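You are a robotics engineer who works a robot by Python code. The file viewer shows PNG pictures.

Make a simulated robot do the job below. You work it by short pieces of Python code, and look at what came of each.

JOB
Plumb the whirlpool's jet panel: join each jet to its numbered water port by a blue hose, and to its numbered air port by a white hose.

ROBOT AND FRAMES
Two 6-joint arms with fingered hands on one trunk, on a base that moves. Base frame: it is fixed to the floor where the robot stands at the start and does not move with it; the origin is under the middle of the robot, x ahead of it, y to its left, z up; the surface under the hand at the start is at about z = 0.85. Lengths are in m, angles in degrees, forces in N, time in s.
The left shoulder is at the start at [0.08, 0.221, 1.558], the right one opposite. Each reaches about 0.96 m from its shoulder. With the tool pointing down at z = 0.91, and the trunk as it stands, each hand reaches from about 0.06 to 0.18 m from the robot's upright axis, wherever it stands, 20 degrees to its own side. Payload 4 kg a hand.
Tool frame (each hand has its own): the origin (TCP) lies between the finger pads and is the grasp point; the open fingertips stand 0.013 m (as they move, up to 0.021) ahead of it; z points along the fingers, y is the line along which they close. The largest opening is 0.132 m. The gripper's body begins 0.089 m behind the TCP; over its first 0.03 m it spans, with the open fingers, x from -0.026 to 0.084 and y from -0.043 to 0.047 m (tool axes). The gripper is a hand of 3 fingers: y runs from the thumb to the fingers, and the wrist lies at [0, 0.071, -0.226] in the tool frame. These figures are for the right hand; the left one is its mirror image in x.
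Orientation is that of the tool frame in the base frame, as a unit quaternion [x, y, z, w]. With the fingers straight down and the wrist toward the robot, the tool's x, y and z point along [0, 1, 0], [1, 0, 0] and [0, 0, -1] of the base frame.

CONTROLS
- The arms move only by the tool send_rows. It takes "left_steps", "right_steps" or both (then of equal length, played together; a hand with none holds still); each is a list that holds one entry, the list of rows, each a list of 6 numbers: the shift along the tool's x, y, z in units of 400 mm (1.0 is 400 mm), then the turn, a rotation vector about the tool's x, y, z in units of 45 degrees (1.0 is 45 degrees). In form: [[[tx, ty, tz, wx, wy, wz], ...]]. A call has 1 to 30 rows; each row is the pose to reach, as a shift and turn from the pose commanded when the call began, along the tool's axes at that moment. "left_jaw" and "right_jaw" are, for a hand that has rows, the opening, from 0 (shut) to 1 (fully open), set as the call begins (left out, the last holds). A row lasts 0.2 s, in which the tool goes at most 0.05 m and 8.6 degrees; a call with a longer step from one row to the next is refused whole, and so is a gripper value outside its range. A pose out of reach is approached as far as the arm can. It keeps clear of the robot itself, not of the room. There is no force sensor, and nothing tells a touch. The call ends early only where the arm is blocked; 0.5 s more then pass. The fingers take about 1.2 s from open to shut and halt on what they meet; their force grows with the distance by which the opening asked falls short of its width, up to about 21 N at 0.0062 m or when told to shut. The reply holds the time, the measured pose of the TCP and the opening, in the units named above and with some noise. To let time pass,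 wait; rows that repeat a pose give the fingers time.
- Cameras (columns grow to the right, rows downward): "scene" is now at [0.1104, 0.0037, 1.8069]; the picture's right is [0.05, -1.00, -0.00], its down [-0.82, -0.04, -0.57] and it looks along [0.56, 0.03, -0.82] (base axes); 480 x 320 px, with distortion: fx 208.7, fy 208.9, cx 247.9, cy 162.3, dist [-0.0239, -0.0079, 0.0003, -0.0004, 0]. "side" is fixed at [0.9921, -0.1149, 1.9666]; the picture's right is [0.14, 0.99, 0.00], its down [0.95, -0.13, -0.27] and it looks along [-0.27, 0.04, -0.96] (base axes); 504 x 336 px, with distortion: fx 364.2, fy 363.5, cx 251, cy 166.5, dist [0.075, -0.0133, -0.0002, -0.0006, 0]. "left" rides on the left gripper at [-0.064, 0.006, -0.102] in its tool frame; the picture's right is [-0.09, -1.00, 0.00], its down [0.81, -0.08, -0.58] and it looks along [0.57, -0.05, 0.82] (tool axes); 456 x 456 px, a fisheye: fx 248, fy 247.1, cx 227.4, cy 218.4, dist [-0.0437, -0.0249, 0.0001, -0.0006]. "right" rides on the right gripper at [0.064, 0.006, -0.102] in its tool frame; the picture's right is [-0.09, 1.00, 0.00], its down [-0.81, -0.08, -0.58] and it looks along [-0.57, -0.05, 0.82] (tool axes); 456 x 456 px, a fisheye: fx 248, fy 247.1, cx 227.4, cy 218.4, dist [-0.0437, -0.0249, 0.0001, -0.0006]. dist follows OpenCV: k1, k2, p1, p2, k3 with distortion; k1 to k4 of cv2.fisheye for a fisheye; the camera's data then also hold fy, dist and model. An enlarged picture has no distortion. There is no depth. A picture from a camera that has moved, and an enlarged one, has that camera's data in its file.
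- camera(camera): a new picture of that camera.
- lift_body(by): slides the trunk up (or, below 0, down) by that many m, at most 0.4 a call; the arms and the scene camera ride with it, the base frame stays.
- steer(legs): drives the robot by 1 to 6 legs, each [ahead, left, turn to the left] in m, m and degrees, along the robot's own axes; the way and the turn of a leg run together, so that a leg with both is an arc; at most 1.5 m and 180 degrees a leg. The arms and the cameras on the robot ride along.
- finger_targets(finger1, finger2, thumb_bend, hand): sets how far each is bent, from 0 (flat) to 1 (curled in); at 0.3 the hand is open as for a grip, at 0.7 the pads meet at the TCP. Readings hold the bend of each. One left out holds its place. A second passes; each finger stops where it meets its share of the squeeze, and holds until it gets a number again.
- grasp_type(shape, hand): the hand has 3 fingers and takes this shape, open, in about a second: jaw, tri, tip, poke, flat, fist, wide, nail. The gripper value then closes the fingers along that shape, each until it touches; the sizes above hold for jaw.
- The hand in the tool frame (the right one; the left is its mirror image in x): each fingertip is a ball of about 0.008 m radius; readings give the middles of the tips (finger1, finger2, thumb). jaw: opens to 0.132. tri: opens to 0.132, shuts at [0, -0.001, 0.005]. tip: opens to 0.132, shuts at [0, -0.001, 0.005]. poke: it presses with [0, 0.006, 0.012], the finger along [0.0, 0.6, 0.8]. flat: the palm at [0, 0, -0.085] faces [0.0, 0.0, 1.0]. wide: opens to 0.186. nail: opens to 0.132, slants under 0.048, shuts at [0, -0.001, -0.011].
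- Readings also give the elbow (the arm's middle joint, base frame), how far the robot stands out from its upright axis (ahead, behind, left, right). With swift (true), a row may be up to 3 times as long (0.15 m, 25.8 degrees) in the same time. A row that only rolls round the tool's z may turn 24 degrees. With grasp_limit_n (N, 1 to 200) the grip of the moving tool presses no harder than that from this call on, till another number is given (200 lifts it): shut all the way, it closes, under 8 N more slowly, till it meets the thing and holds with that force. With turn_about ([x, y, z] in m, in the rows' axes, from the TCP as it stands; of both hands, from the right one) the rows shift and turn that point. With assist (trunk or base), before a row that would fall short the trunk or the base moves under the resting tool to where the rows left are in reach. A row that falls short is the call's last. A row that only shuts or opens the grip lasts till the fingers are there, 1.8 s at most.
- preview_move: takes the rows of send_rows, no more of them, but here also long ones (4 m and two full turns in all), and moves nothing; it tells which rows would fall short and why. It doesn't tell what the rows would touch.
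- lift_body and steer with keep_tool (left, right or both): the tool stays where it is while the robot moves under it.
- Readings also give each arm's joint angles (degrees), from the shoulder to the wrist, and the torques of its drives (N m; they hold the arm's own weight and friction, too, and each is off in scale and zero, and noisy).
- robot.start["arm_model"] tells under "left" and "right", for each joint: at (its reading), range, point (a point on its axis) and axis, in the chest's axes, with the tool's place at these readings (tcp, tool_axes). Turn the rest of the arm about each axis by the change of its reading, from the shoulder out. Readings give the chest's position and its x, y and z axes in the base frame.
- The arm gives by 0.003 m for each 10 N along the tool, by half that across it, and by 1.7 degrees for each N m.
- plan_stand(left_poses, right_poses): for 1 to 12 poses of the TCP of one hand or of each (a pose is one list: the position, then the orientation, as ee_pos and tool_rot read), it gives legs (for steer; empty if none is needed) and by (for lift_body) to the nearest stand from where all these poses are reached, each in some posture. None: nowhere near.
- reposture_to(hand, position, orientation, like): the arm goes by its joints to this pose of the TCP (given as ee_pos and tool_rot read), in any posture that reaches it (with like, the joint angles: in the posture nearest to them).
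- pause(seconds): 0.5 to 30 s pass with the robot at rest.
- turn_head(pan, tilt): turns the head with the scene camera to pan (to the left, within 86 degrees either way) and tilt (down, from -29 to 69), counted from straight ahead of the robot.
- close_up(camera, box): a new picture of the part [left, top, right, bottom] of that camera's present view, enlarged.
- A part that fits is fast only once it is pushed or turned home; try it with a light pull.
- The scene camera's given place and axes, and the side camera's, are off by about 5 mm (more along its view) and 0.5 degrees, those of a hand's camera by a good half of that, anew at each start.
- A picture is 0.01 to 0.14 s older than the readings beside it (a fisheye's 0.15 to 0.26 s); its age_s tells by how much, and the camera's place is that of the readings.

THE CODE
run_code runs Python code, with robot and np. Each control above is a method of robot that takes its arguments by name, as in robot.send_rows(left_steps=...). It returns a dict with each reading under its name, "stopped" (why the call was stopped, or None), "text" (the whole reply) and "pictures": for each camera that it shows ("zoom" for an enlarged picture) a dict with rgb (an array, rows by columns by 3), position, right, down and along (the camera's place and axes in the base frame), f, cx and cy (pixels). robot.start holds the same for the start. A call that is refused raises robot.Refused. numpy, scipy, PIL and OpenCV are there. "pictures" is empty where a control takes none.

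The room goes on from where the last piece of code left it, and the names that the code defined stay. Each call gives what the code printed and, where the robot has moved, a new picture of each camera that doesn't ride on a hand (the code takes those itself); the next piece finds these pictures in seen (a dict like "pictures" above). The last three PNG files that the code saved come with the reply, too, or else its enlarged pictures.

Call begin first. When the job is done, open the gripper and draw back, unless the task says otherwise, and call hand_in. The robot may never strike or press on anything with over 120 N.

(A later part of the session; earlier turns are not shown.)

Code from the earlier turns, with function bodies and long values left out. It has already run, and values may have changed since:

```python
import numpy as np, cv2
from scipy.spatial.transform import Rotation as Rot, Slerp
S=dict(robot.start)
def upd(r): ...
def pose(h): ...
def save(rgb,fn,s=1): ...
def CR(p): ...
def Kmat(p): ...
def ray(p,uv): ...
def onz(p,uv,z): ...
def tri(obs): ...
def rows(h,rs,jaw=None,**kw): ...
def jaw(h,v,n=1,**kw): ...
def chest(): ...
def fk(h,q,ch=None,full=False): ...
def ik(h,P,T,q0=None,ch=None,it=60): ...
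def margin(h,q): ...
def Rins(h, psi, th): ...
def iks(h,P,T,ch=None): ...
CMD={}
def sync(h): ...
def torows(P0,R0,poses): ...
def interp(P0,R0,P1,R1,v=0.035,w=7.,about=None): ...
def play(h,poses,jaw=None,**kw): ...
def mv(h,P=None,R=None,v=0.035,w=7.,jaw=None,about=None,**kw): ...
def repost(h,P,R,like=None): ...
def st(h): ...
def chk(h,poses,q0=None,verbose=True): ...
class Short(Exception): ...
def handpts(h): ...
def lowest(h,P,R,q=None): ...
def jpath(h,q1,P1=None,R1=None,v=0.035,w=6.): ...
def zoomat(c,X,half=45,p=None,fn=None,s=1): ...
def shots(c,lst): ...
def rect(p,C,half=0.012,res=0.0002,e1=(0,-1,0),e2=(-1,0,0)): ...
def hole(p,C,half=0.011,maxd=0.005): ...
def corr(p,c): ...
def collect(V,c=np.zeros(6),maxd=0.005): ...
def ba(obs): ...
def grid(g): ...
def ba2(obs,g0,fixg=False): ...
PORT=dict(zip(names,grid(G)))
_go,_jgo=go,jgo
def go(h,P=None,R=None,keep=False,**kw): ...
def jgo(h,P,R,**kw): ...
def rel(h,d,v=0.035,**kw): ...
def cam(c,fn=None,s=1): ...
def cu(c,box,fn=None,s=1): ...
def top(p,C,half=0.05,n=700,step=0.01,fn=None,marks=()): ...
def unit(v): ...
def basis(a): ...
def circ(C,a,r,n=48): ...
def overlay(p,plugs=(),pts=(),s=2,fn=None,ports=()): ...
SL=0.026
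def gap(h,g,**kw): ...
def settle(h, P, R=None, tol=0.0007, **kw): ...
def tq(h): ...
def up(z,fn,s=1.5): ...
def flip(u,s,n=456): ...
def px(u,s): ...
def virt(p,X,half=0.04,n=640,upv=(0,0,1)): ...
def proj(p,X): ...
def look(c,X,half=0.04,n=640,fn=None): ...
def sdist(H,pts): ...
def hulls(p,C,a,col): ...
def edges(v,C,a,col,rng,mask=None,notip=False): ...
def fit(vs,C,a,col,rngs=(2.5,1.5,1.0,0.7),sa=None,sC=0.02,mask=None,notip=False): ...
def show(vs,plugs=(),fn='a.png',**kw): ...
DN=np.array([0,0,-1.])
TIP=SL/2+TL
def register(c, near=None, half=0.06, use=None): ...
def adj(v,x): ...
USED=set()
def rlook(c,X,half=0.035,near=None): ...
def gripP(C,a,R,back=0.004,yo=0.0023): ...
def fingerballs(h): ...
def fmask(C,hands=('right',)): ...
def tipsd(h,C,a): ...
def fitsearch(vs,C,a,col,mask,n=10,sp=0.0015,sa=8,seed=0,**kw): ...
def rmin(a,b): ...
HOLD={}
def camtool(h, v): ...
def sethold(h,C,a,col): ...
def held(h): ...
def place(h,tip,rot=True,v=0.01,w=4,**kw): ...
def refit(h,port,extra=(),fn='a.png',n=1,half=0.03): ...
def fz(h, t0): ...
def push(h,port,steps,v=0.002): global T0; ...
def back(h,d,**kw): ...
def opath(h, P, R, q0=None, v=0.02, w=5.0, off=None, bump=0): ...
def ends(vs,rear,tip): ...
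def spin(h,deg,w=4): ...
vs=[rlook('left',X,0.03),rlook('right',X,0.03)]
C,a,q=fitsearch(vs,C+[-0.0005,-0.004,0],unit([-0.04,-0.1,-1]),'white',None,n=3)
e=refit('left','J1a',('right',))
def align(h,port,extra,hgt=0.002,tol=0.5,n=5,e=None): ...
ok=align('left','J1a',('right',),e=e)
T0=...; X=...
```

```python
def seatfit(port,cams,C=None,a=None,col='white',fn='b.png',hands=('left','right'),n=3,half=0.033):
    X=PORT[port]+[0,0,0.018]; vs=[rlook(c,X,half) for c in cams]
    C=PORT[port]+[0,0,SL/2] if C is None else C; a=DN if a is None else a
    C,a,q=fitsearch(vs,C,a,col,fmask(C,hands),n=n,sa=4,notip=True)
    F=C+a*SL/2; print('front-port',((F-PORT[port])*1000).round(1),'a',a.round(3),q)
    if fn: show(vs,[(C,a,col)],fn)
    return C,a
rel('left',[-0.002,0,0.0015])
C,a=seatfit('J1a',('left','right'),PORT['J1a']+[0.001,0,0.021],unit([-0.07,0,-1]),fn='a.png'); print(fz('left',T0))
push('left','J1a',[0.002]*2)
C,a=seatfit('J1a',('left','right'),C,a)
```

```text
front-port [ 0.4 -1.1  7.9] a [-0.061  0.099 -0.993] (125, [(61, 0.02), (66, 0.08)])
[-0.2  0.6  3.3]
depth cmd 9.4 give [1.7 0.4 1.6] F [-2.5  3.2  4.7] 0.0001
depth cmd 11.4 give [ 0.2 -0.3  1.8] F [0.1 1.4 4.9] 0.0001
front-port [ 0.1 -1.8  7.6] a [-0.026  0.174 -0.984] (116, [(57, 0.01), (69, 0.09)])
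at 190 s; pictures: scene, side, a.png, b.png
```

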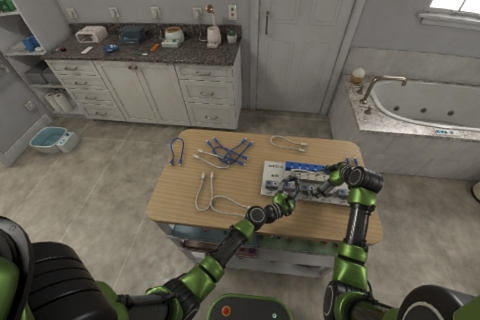

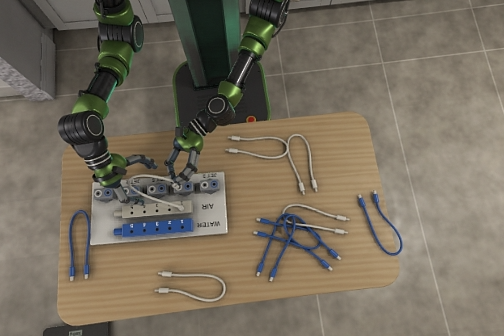

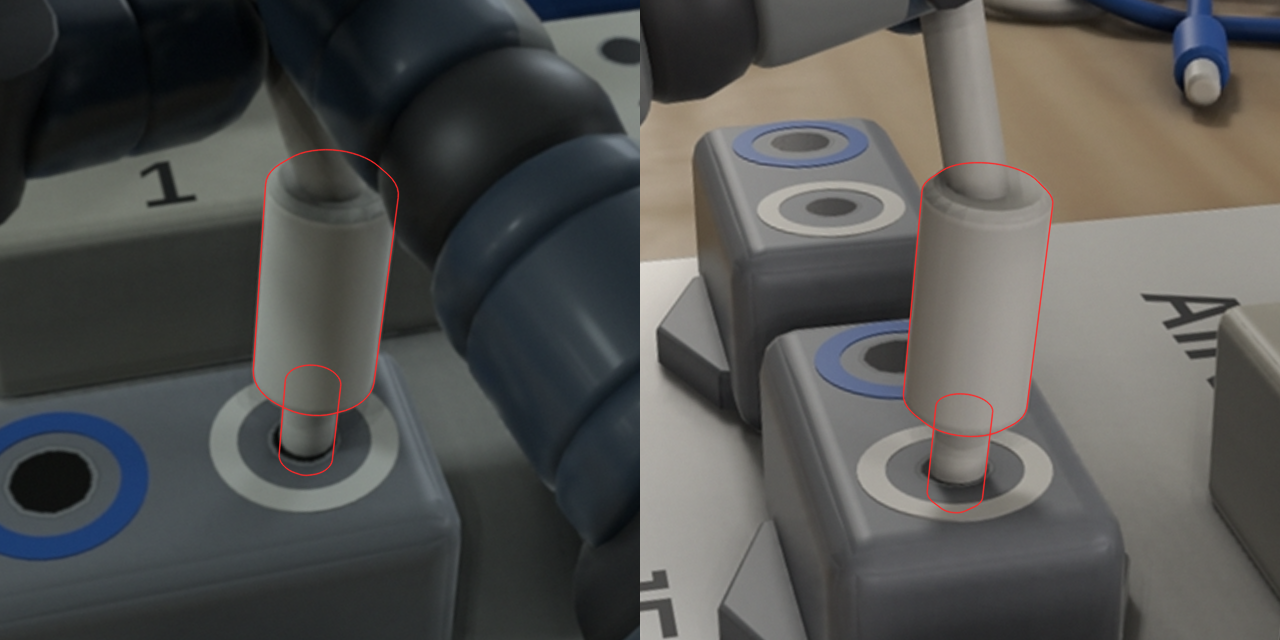

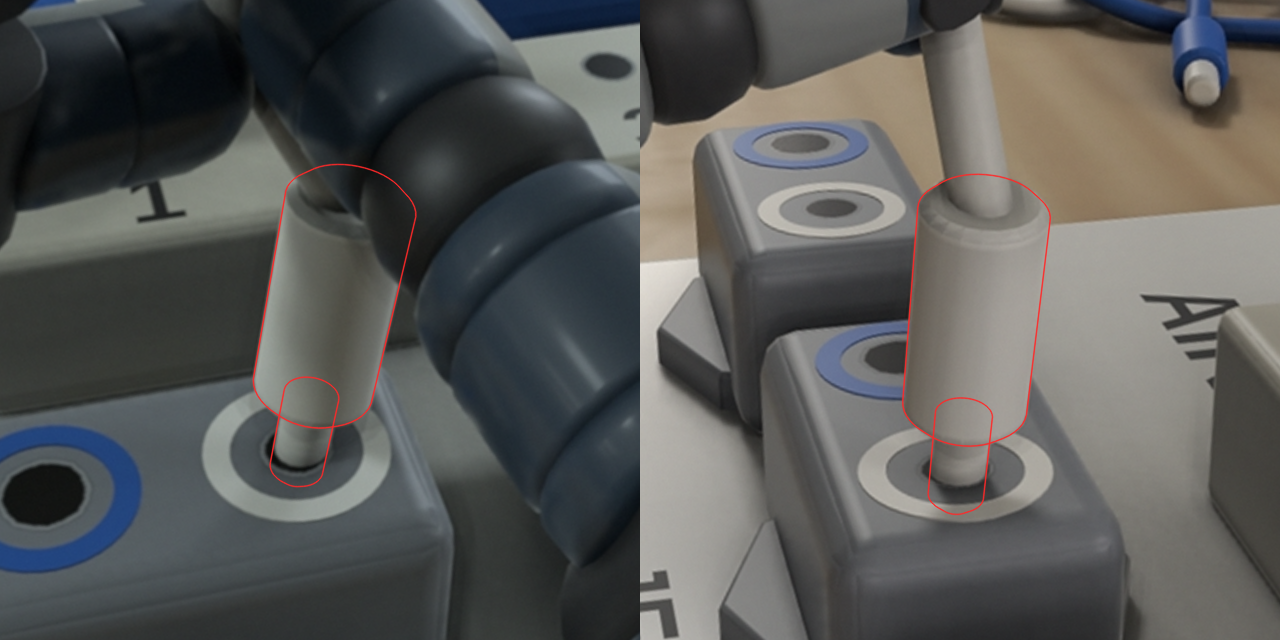

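```python
push('left','J1a',[-0.003,-0.002])
C,a=seatfit('J1a',('left','right'),C,unit([0,0.08,-1]),fn='a.png')
def spheres(h,P,R,g=0.0):
    s=1 if h=='right' else -1; o=g/2; out=[]
    def chain(pts,rs):
        for i in range(len(pts)-1):
            A,B=np.array(pts[i]),np.array(pts[i+1]); n=int(np.ceil(np.linalg.norm(B-A)/0.006))
            for k in range(n+1): out.append(np.r_[A+(B-A)*k/n,rs[i]+(rs[i+1]-rs[i])*k/n])
    for x in(0.012,-0.012): chain([(x,0.008+o,0.005),(x,0.028+o*0.8,-0.008),(x,0.046+o*0.5,-0.035),(x,0.03,-0.088)],[0.008,0.0105,0.0115,0.012])
    chain([(0,-0.009-o,0.004),(0,-0.027-o*0.8,-0.011),(0,-0.048-o*0.5,-0.037),(0,-0.03,-0.088)],[0.008,0.0105,0.012,0.013])
    for z in(-0.112,-0.135): chain([(0,-0.018,z),(0,0.018,z)],[0.028,0.028])
    chain([(s*0.025,0.006,-0.112),(s*0.068,0.006,-0.105)],[0.008,0.015])
    chain([(0,0.005,-0.15),(0,0.071,-0.226)],[0.036,0.052])
    A=np.array(out); return A[:,:3]@R.T+P,A[:,3]
def clear(A,B): return (np.linalg.norm(A[0][:,None]-B[0][None],axis=2)-A[1][:,None]-B[1][None]).min()
L=spheres('left',*pose('left'),0.003)
for th in (25,35,45):
    print(th,[(psi,round(clear(L,spheres('right',gripP(C,a,Rins('right',psi,th),0.003),Rins('right',psi,th),0.02))*1000)) for psi in range(220,340,15)])
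```

```text
depth cmd 8.4 give [ 1.9 -0.5  1.8] F [-0.   1.2  2.7] 0.0001
depth cmd 6.4 give [ 0.5  0.1 -0.8] F [-1.6  2.1  2.1] 0.0001
front-port [-0.1 -1.6  7.6] a [-0.008  0.155 -0.988] (116, [(57, 0.01), (66, 0.09)])
25 [(220, 1), (235, -3), (250, -16), (265, -15), (280, -17), (295, -16), (310, -8), (325, 0)]
35 [(220, 0), (235, -9), (250, -20), (265, -12), (280, -20), (295, -13), (310, -5), (325, 1)]
45 [(220, -10), (235, -17), (250, -19), (265, -16), (280, -17), (295, -10), (310, -3), (325, 3)]
at 192 s; pictures: scene, side, a.png
```

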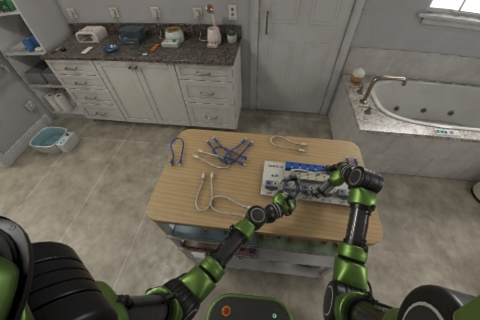

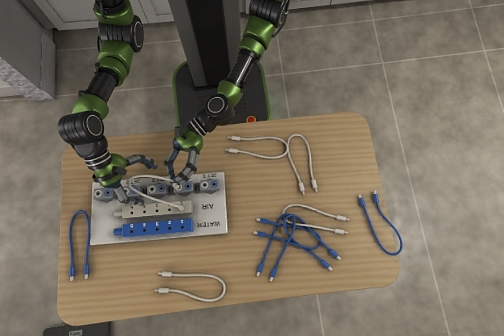

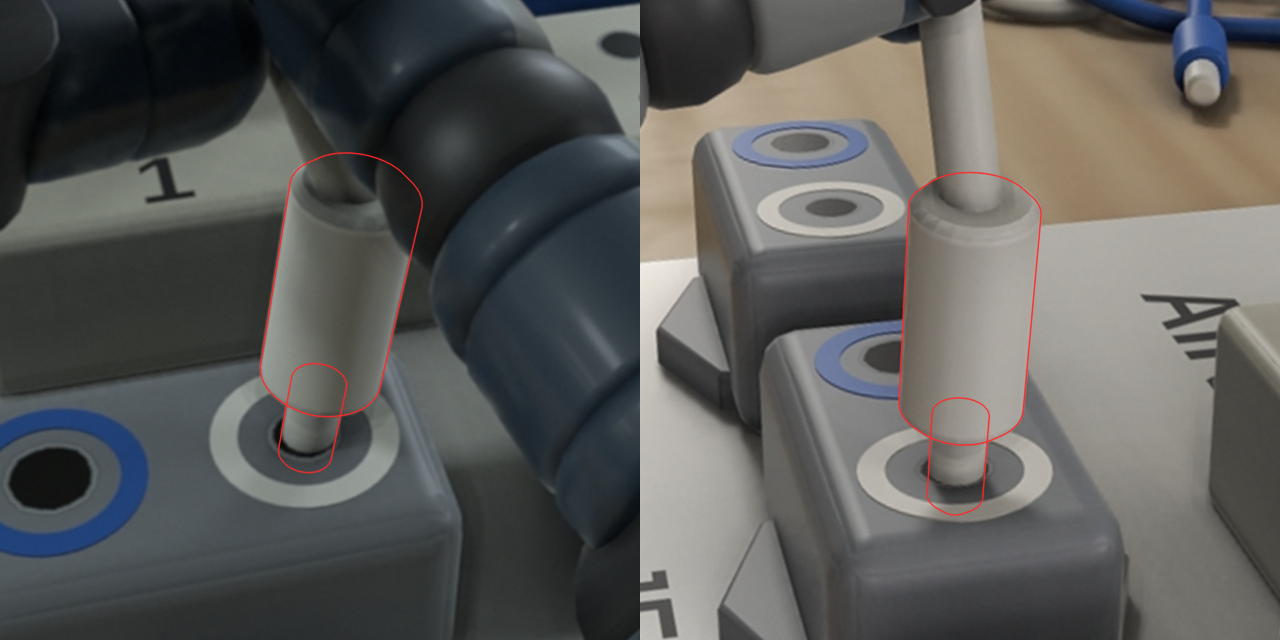

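```python
P,R=CMD['left']; az=np.degrees(np.arctan2(R[1,2],R[0,2])); print(az,R[:,0])
Rl=Rins('left',az,-90)
Pt=PORT['J1a']+[0,0,0.0635]-Rl@np.array([0,-0.002,0.009])+(P-pose('left')[0])
print(Pt-P)
_go('left',Pt,Rl,v=0.003,w=3,jaw=0,grasp_limit_n=2); st('left'); print(S['left_fingertips'],fz('left',T0))
X=PORT['J1a']+[0,0,0.035]; show([look('left',X,0.05),look('right',X,0.05)],[(PORT['J1a']+[0,0,SL/2+0.0076],DN,'white')],'b.png')
```

```text
-21.929301129548314 [ 0.1391  0.2665 -0.9537]
[ 0.0026 -0.0024  0.0017]
left P [ 0.7272 -0.2959  0.9586] err [-0.0293  1.1108 -0.9697] rot [ 0.4 -0.1 -0.2] q [-33.4, 2.3, 0.0, 81.4, 100.9, -29.4, -13.0] gap 0.0001
[[-0.0117, 0.0053, 0.0065], [0.0117, 0.0057, 0.0067], [-0.0001, -0.0111, 0.0056]] [-0.1  4.7 -0.8]
at 195 s; pictures: scene, side, b.png
```

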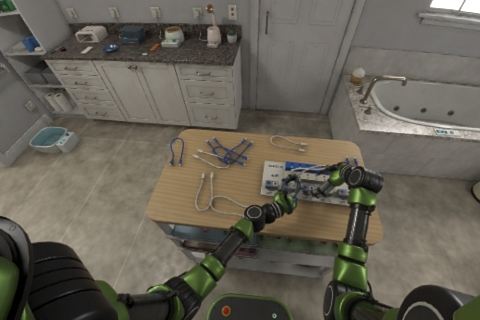

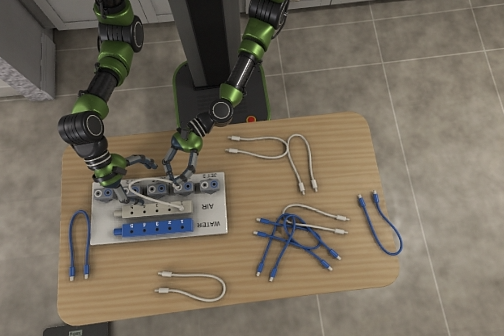

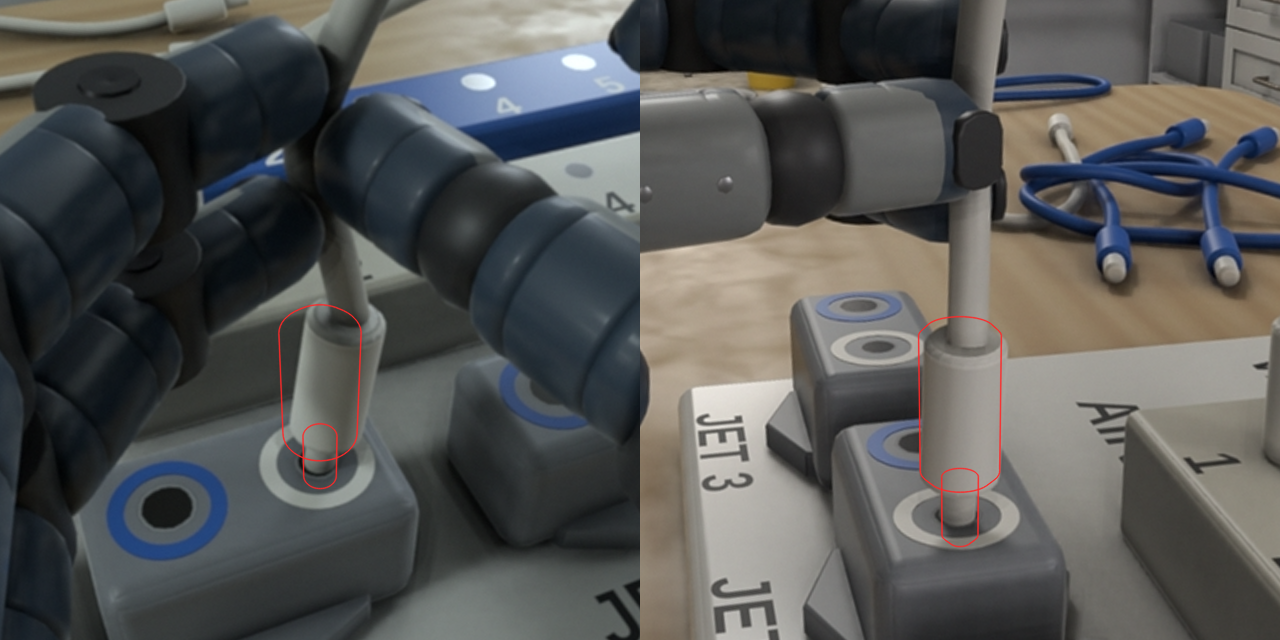

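```python
yL=CMD['left'][1][:,1]
_go('left',CMD['left'][0]+yL*0.004,None,v=0.002,jaw=0.008/0.132,grasp_limit_n=2); jaw('left',0.008/0.132,n=2); st('left'); print(S['left_fingertips'])
X=PORT['J1a']+[0,0,0.035]; show([look('left',X,0.05),look('right',X,0.05)],[(PORT['J1a']+[0,0,SL/2+0.0076],DN,'white')],'b.png')
```

```text
left P [ 0.7293 -0.2937  0.9601] err [ 0.5769 -0.3998  0.5303] rot [ 0.2 -0.  -0.2] q [-32.9, 2.1, 0.0, 81.6, 100.8, -30.0, -12.8] gap 0.0079
[[-0.0124, 0.0125, 0.0052], [0.0121, 0.0118, 0.005], [0.0005, -0.0133, 0.0043]]
at 196 s; pictures: scene, side, b.png
```

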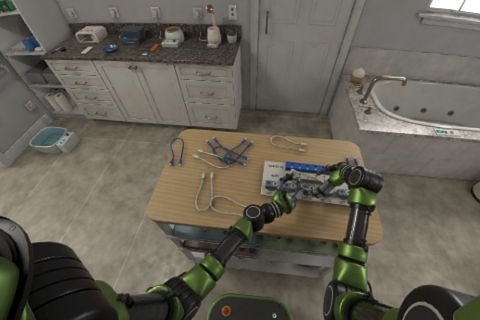

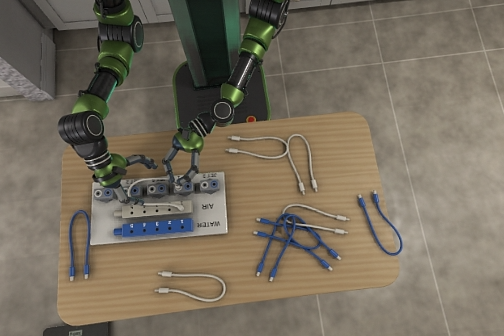

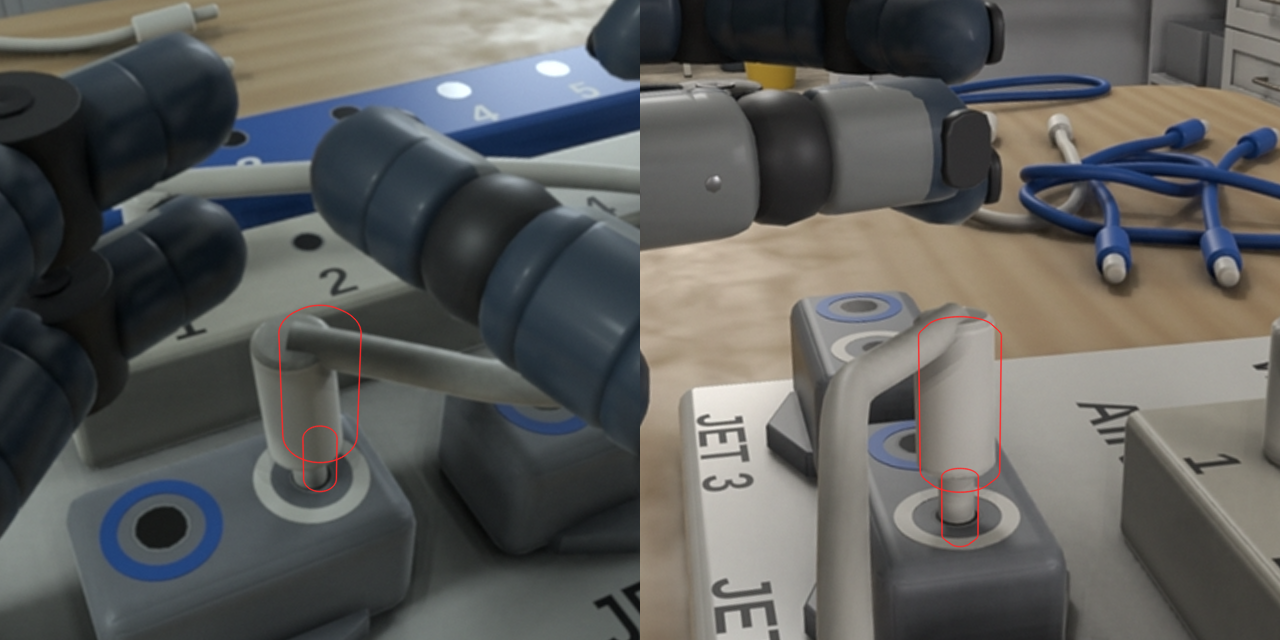

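```python
back('left',[0.02,0,-0.05],v=0.015); rel('left',[0,0.03,0.05])
jgo('left',[0.70,-0.20,1.02],Rins('left',125,15),q0=[-25,20,0,100,-25,-90,-115],dry=True)
ps=opath('left',[0.72,-0.24,1.0],Rins('left',125,10),q0=[-25,20,0,100,-25,-90,-115]); print(min(lowest('left',*p) for p in ps)); chk('left',ps)
look('side',[0.77,-0.37,0.9],0.13,900,'a.png');
p=cam('right'); save(p['rgb'][::-1,::-1].copy(),'b.png',2)
```

```text
jgo [ -34.   21.    0.  104.  -32.  -95. -117.] n 42 low 0.945 box [ 0.648  -0.3594  1.0023] [ 0.7    -0.2     1.0824]
0.9295010452847329
chk True 49 50 [ -37.   28.    0.   90.  -35.  -93. -114.] 22
at 199 s; pictures: scene, side, a.png, b.png
```

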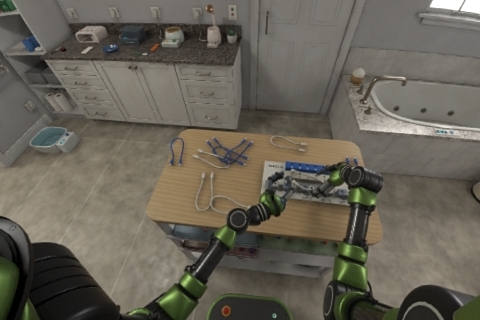

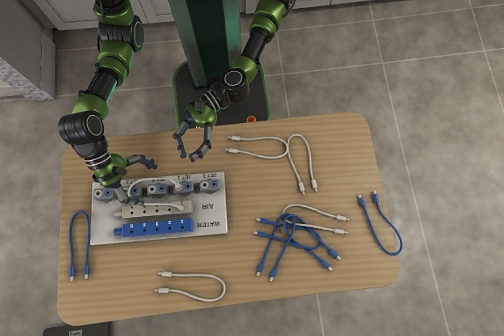

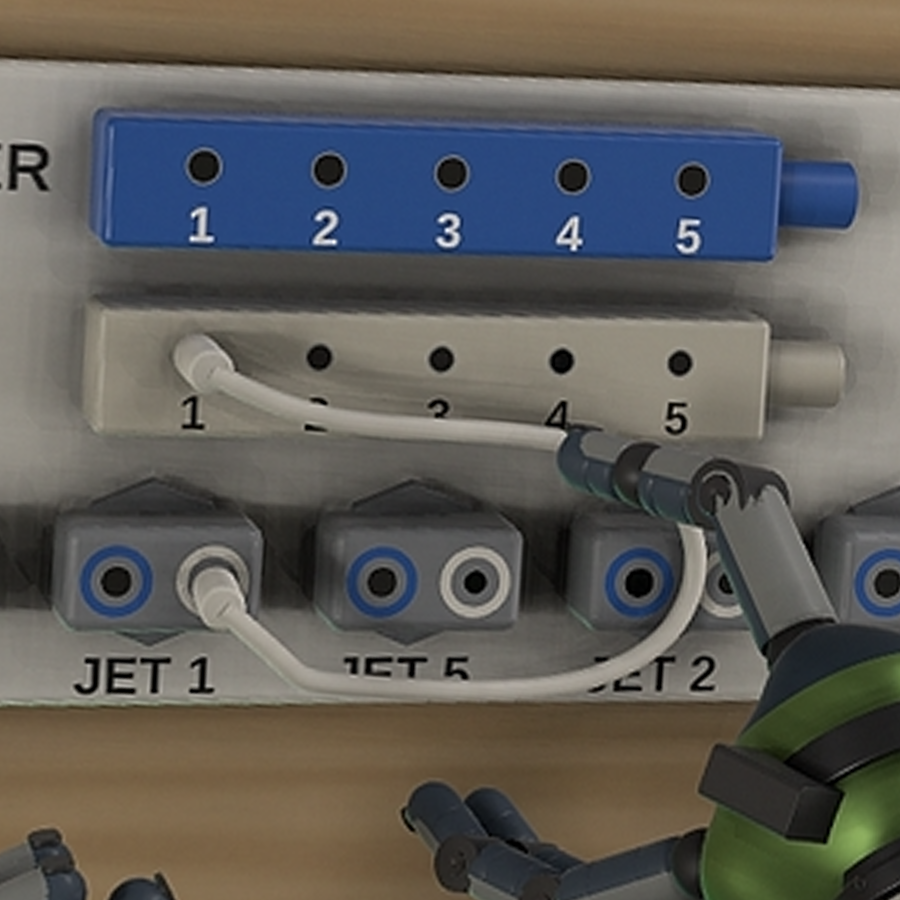

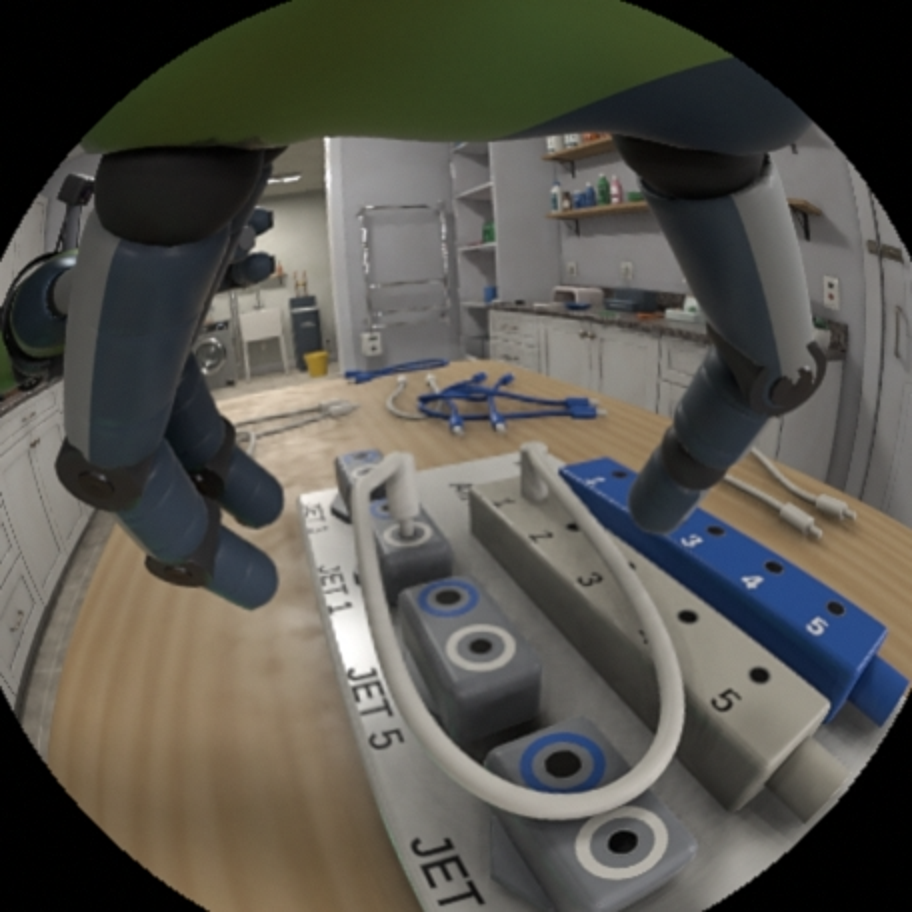

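```python
gap('left',0.10,grasp_limit_n=7)
ps=opath('left',[0.71,-0.19,1.0],Rins('left',105,25),q0=[-25,20,0,100,-25,-90,-115],bump=0.03); print(min(lowest('left',*p) for p in ps)); play('left',ps)
go('left',[0.722,-0.225,0.955],Rins('left',100,30)); st('left')
go('right',[0.70,-0.345,0.96],Rins('right',225,18)); gap('right',0.034)
C,a=seatfit('J1a',('left','right'),PORT['J1a']+[0,0.002,0.021],unit([0,-0.12,-1]),fn='a.png')
```

```text
0.9493606574607796
left P [ 0.7228 -0.2271  0.9555] err [ 0.8 -2.1  0.5] rot [ 0.3  0.2 -0.1] q [-25.5, 14.1, 0.0, 98.7, -3.9, -64.7, -133.6] gap 0.1006
front-port [0.1 1.7 8.7] a [-0.015 -0.084 -0.996] (136, [(70, 0.01), (72, 0.01)])
at 215 s; pictures: scene, side, a.png
```

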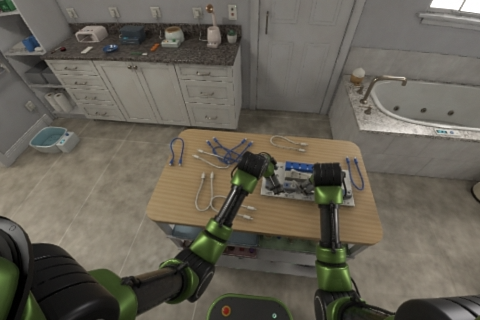

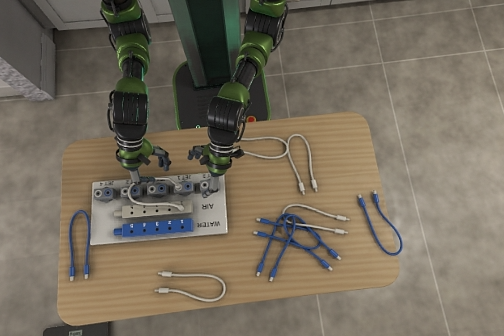

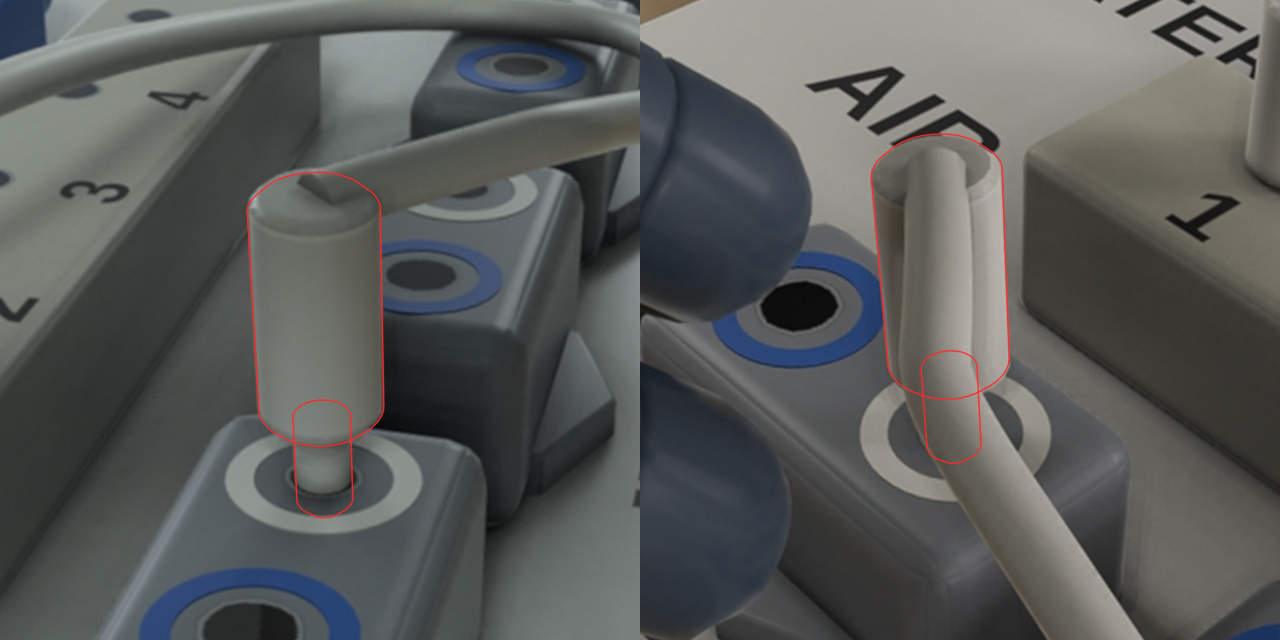

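```python
def RB(h,psi,a,th=12,ty=-0.08):
    s=1 if h=='right' else -1
    at=unit([s*np.sin(np.radians(th)),ty,np.cos(np.radians(th))]); R=Rins(h,psi,th)
    return rmin(R@at,a)@R
Rg=RB('right',212,a); Pg=gripP(C,a,Rg,0.004,0.003)
print(clear(spheres('left',*pose('left'),0.1),spheres('right',Pg,Rg,0.03)))
go('left',[0.725,-0.20,0.955],Rins('left',100,32))
print(clear(spheres('left',*pose('left'),0.1),spheres('right',Pg,Rg,0.03)))
gap('right',0.028); go('right',Pg-a*0.03,Rg,v=0.015)
def servo(h,C,a,ct,X=None):
    # move so that plug centre C (panel frame) lies at ct in the tool frame; uses the registered camera
    x,u=register(h,C); P,R=pose(h); p=cam(h)
    Pt=p['position']+x[:3]+Rot.from_rotvec(x[3:]).apply(P-p['position']); Rt=Rot.from_rotvec(x[3:]).as_matrix()@R
    d=C-(Pt+Rt@ct); return d,len(u)
ct=Rg.T@(C-Pg)
d,n=servo('right',C,a,ct); print(d,n)
rel('right',d-a*0.012,v=0.006); d,n=servo('right',C,a,ct); print(d,n)
rel('right',d,v=0.004); d,n=servo('right',C,a,ct); print(d,n)
X=PORT['J1a']+[0,0,0.018]; show([rlook('left',X,0.04),rlook('right',X,0.04)],[(C,a,'white')],'a.png')
```

```text
0.009593573125132173
0.028994596012118987
[-0.0009 -0.003  -0.0278] 11
[ 0.0017 -0.0004 -0.0124] 9
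[-0.0012 -0.0018 -0.0009] 8
at 221 s; pictures: scene, side, a.png
```

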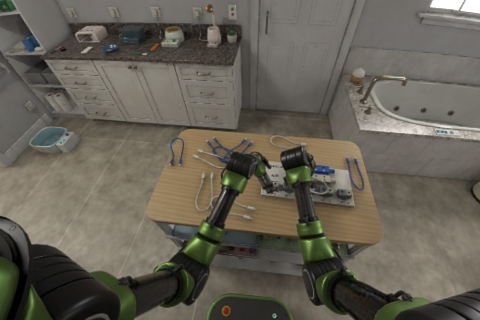

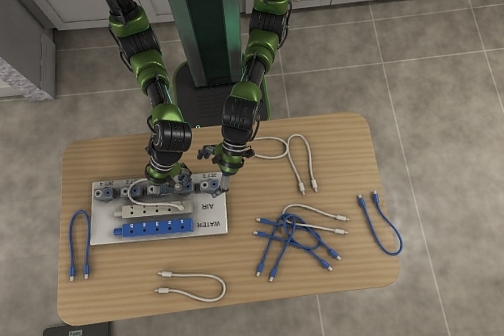

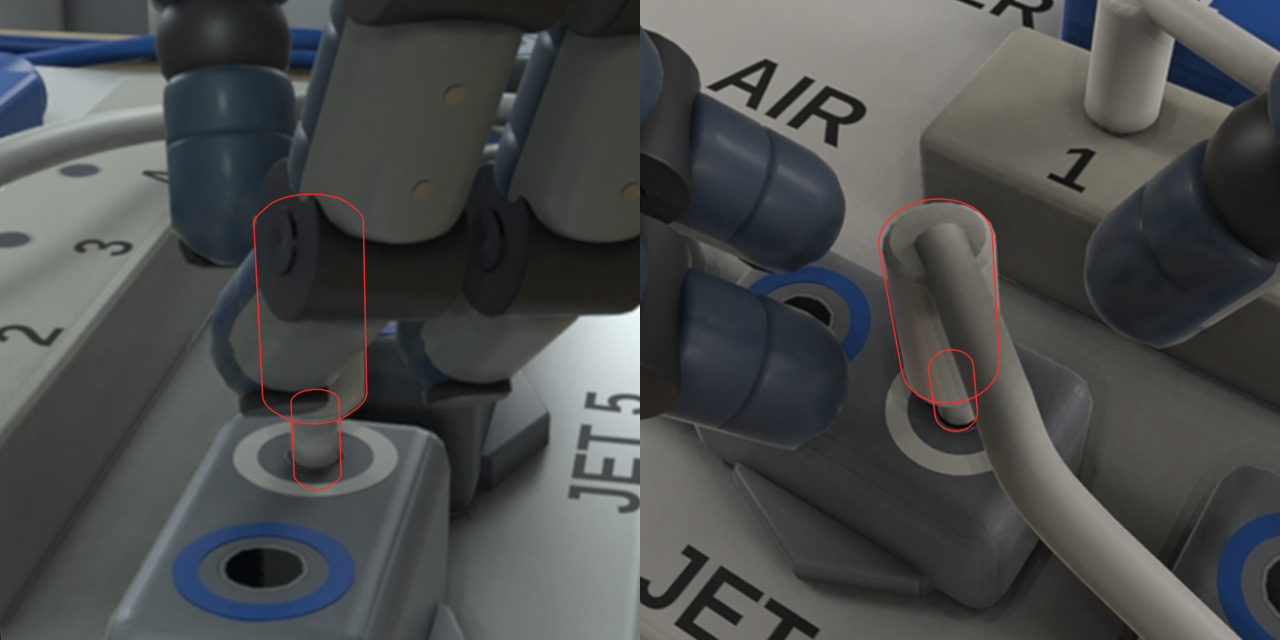

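```python
rel('right',d*0.7,v=0.004)
jaw('right',0,n=6,grasp_limit_n=8); upd(robot.pause(seconds=1)); print(S['right_fingertips'])
C,a=seatfit('J1a',('left','right'),C,a,fn='a.png',hands=('right',)); print(tipsd('right',C,a))
```

```text
[[0.0119, 0.0071, 0.005], [-0.0119, 0.0099, 0.0065], [0.0002, -0.01, 0.0043]]
front-port [ 0.3 -1.5  8.1] a [-0.035 -0.215 -0.976] (31, [(10, 0.04), (19, 0.07)])
(array([13.3, 13.2, 12.2]), array([-0.2, -6. , -1.2]))
at 225 s; pictures: scene, side, a.png
```

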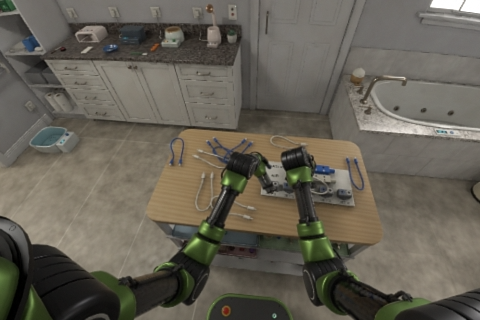

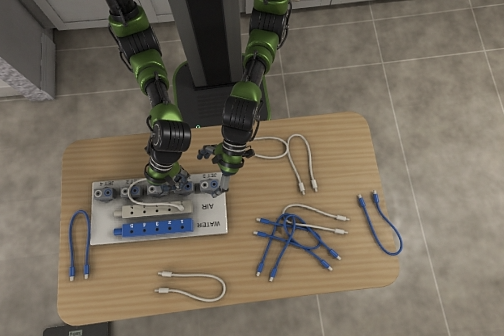

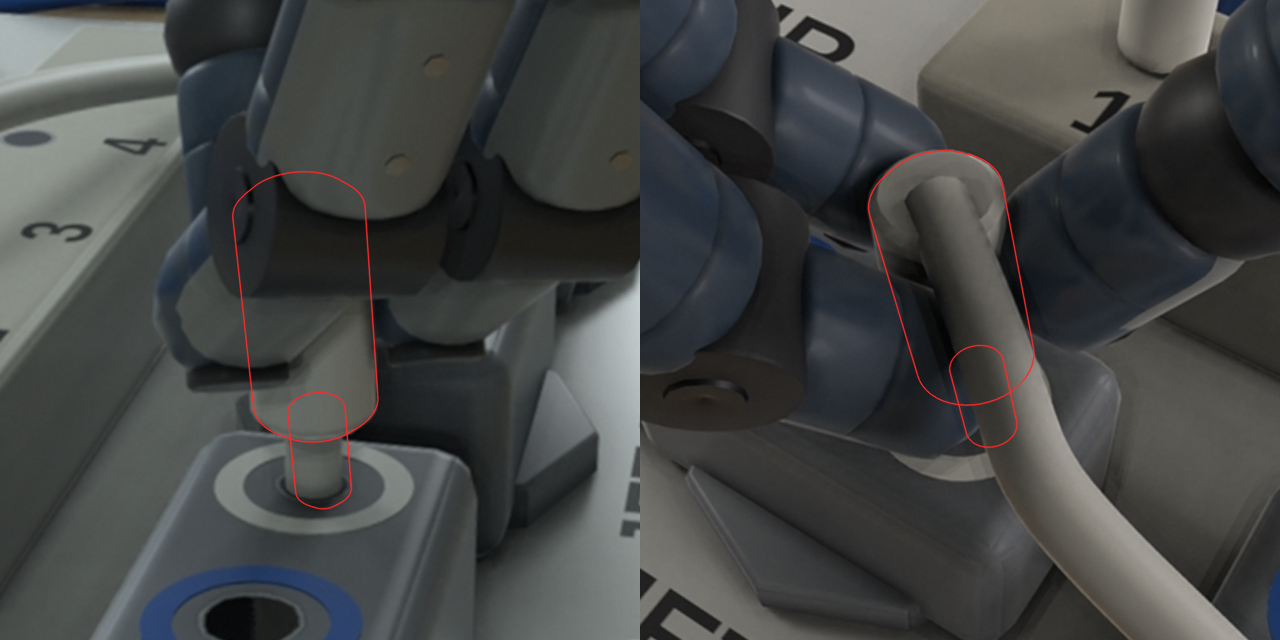

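```python
X=PORT['J1a']+[0,0,0.018]; v=rlook('right',X,0.033)
Rr=onz(v,(297,191),PORT['J1a'][2]+0.0345); print((Rr-PORT['J1a'])*1000)
tip=PORT['J1a']-[0,0,0.0033]; a=unit(tip-Rr); C=tip-a*TIP; print(a,tipsd('right',C,a))
sethold('right',C,a,'white'); place('right',tip,v=0.003,w=2)
T0=tq('right'); E0=pose('right')[0]-CMD['right'][0]
push('right','J1a',[0.002]*5)
show([rlook('left',X,0.033),rlook('right',X,0.033)],[(PORT['J1a']+[0,0,SL/2],DN,'white')],'a.png')
```

```text
[ 0.1687  2.9722 34.5   ]
[-0.0044 -0.0784 -0.9969] (array([12.7, 13.6, 12.9]), array([-0.1, -3.3, -1.6]))
depth cmd 5.3 give [ 0.9 -1.9 -0.8] F [-0.3  0.4  4.3] 0.0008
depth cmd 7.3 give [ 1.3 -2.2  1.1] F [-0.7  0.9  5.6] 0.0014
depth cmd 9.3 give [-0.6 -1.8  1.4] F [-0.5  0.6  5.4] 0.0011
depth cmd 11.3 give [ 1.5 -2.5  0.9] F [-1.7  0.1  7.9] 0.0015
depth cmd 13.3 give [-0.2 -1.   3. ] F [-3.   0.2 10.1] 0.0014
at 229 s; pictures: scene, side, a.png
```

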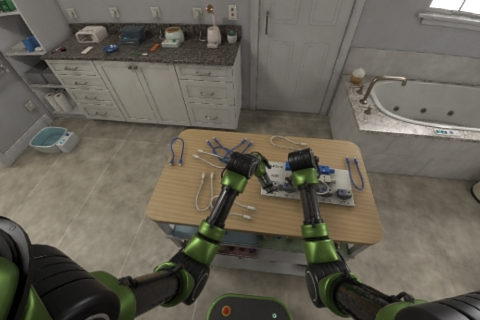

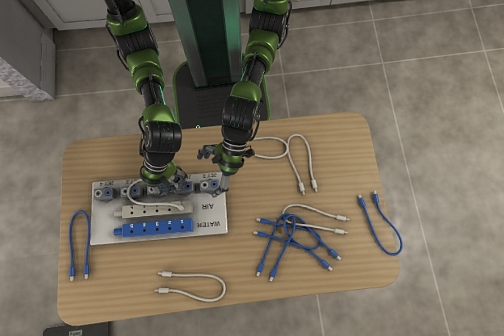

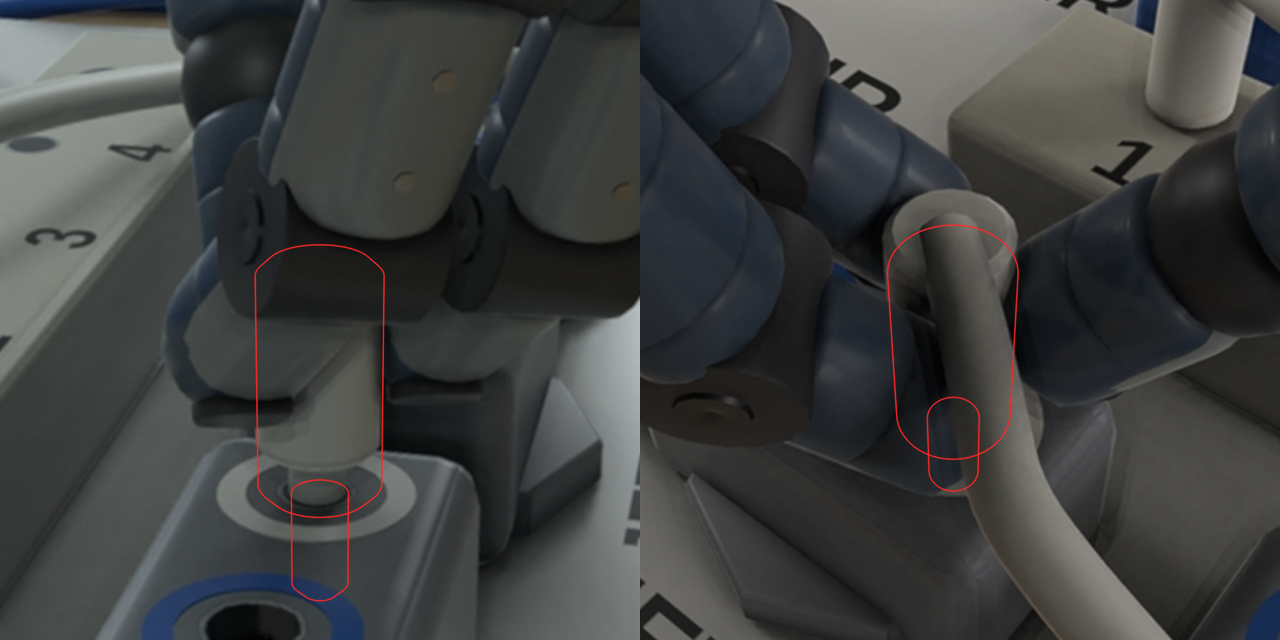

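```python
ims=[]
for k in range(3):
    push('right','J1a',[0.0015]*2); ims.append(look('left',X-[0,0,0.008],0.025))
show(ims,[(PORT['J1a']+[0,0,SL/2],DN,'white')]); print(S['right_fingertips'])
```

```text
depth cmd 14.8 give [ 1.4 -2.6  2.2] F [-3.9 -0.4 13.8] 0.0018
depth cmd 16.3 give [ 0.3 -1.6  0.3] F [-2.2 -0.  10.2] 0.0019
depth cmd 17.8 give [ 0.3 -1.5  1.7] F [-1.8 -0.4 10.3] 0.0019
depth cmd 19.3 give [-0.2 -2.3  3.3] F [-1.3  0.1 11.5] 0.0019
depth cmd 20.8 give [-0.2 -2.3  4.7] F [-1.4  0.3 12.5] 0.0019
depth cmd 22.3 give [-0.2 -2.3  5.8] F [-1.9 -1.  15.7] 0.002
[[0.0116, 0.0061, 0.0045], [-0.0119, 0.0099, 0.0065], [-0.0002, -0.0078, 0.003]]
at 232 s; pictures: scene, side, a.png
```

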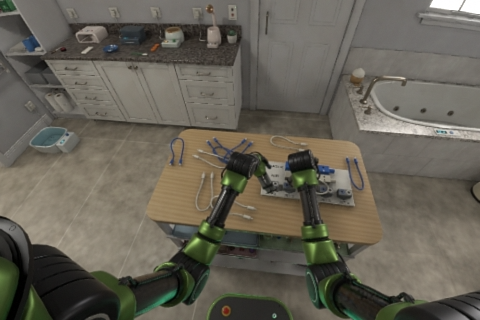

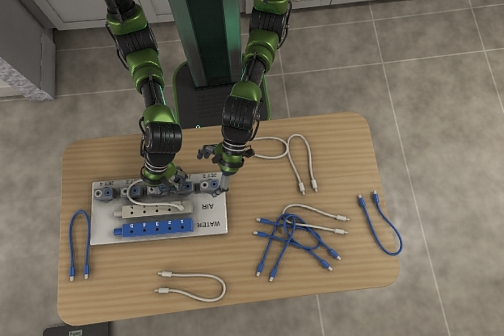

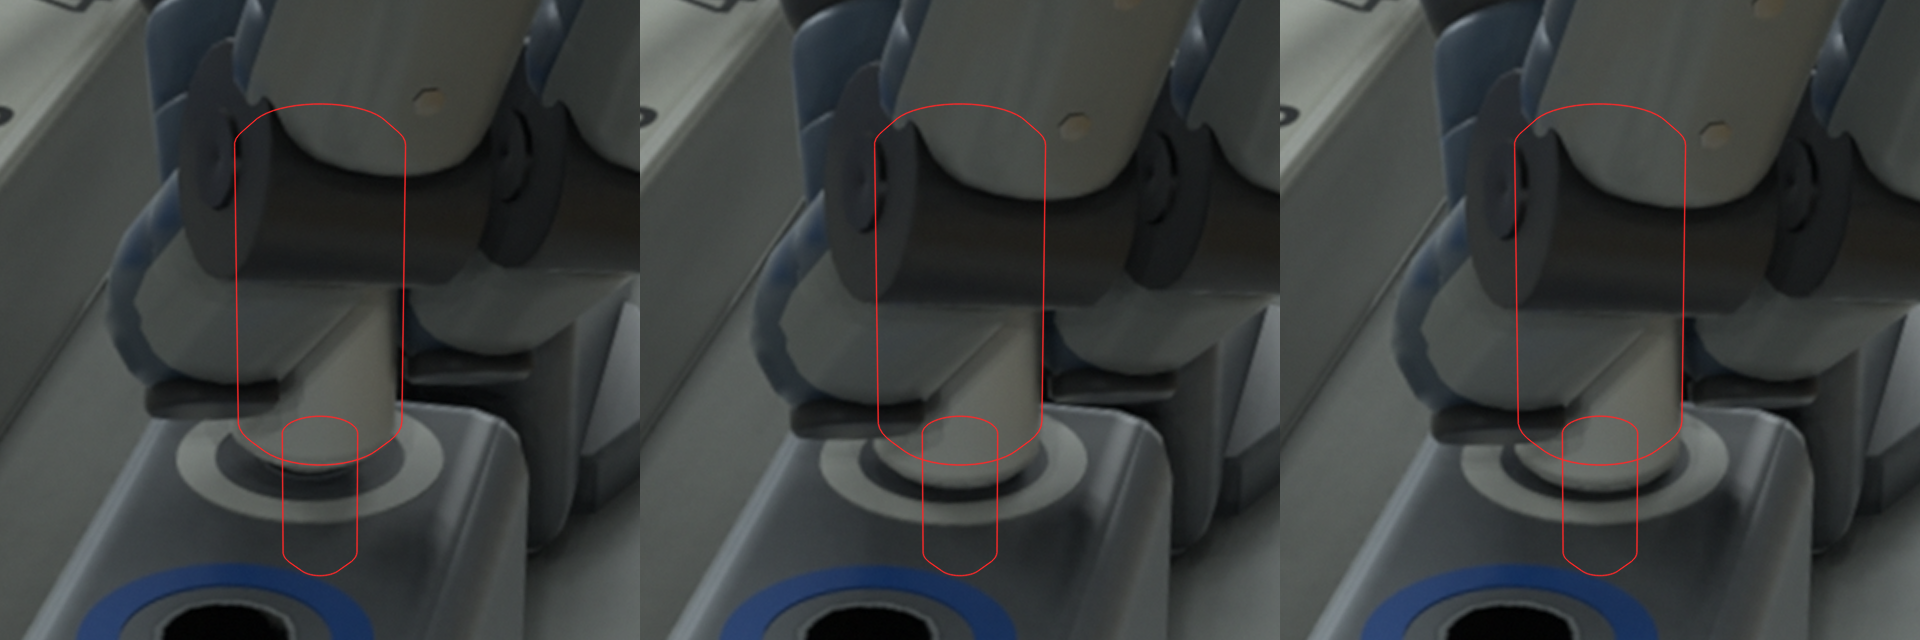

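```python
def pulltest(h,port,tgt=-3.0):
    Fs=[]
    rel(h,[0,0,0.004],v=0.002)
    for i in range(8):
        F=fz(h,T0)[2]; Fs.append(F)
        if F<tgt: break
        rel(h,[0,0,0.0015 if F>1 else 0.001],v=0.002)
    print('pull',Fs)
    return Fs[-1]
pulltest('right','J1a'); v1=rlook('left',X-[0,0,0.008],0.025)
rel('right',[0,0,-0.0015]); gap('right',0.028); USED.add('J1a'); rel('right',[0,0,0.035],v=0.01)
C,a=seatfit('J1a',('left','right'),fn='b.png',n=2)
show([v1],[(PORT['J1a']+[0,0,SL/2],DN,'white')],'a.png')
```

```text
pull [np.float64(5.6), np.float64(5.0), np.float64(1.1), np.float64(0.5), np.float64(-0.1), np.float64(-4.0)]
front-port [0.1 0.7 0.1] a [ 0.033 -0.017 -0.999] (124, [(73, 0.05), (67, 0.03)])
at 238 s; pictures: scene, side, b.png, a.png
```

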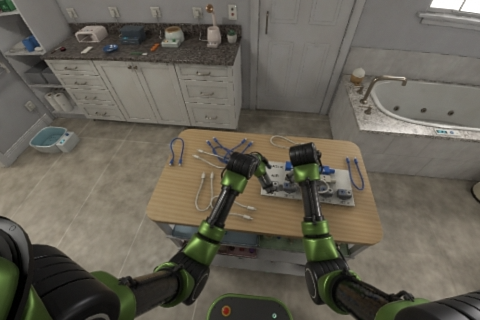

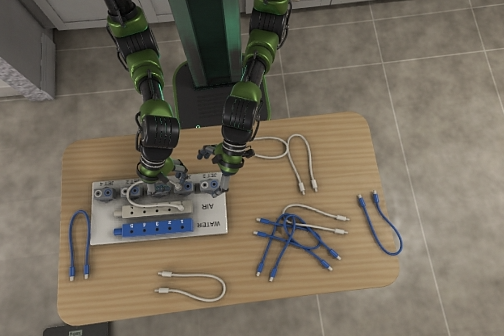

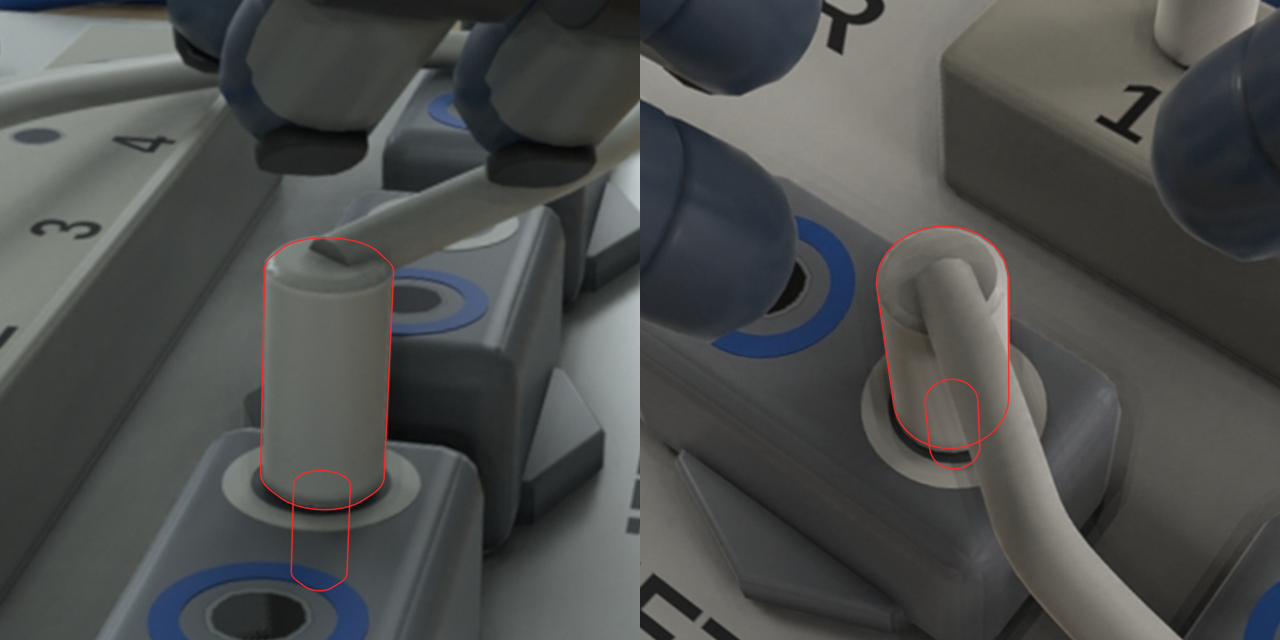

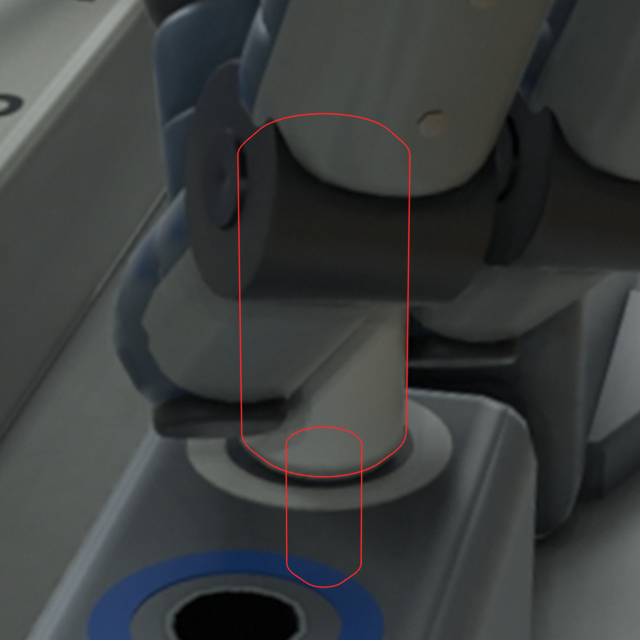

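```python
go('left',[0.70,-0.05,1.03],Rins('left',120,15))
rel('right',[0,0,0.04]); jgo('right',[0.755,-0.445,0.96],Rins('right',180,0),zmin=0.93); st('right')
X=np.array([0.745,-0.445,0.90])
vs=[rlook('right',X,0.05),look('side',X,0.05),look('scene',X,0.05)]
save(np.hstack([top(v,[0.745,-0.44,0.898],0.045,640) for v in vs[:2]]),'a.png')
show(vs,fn='b.png')
```

```text
right P [ 0.7546 -0.4482  0.9588] err [-0.4 -3.2 -1.2] rot [0.1 0.2 0.1] q [0.6, 27.0, 0.0, 85.4, -42.1, -106.6, -105.2] gap 0.0292
at 242 s; pictures: scene, side, a.png, b.png
```

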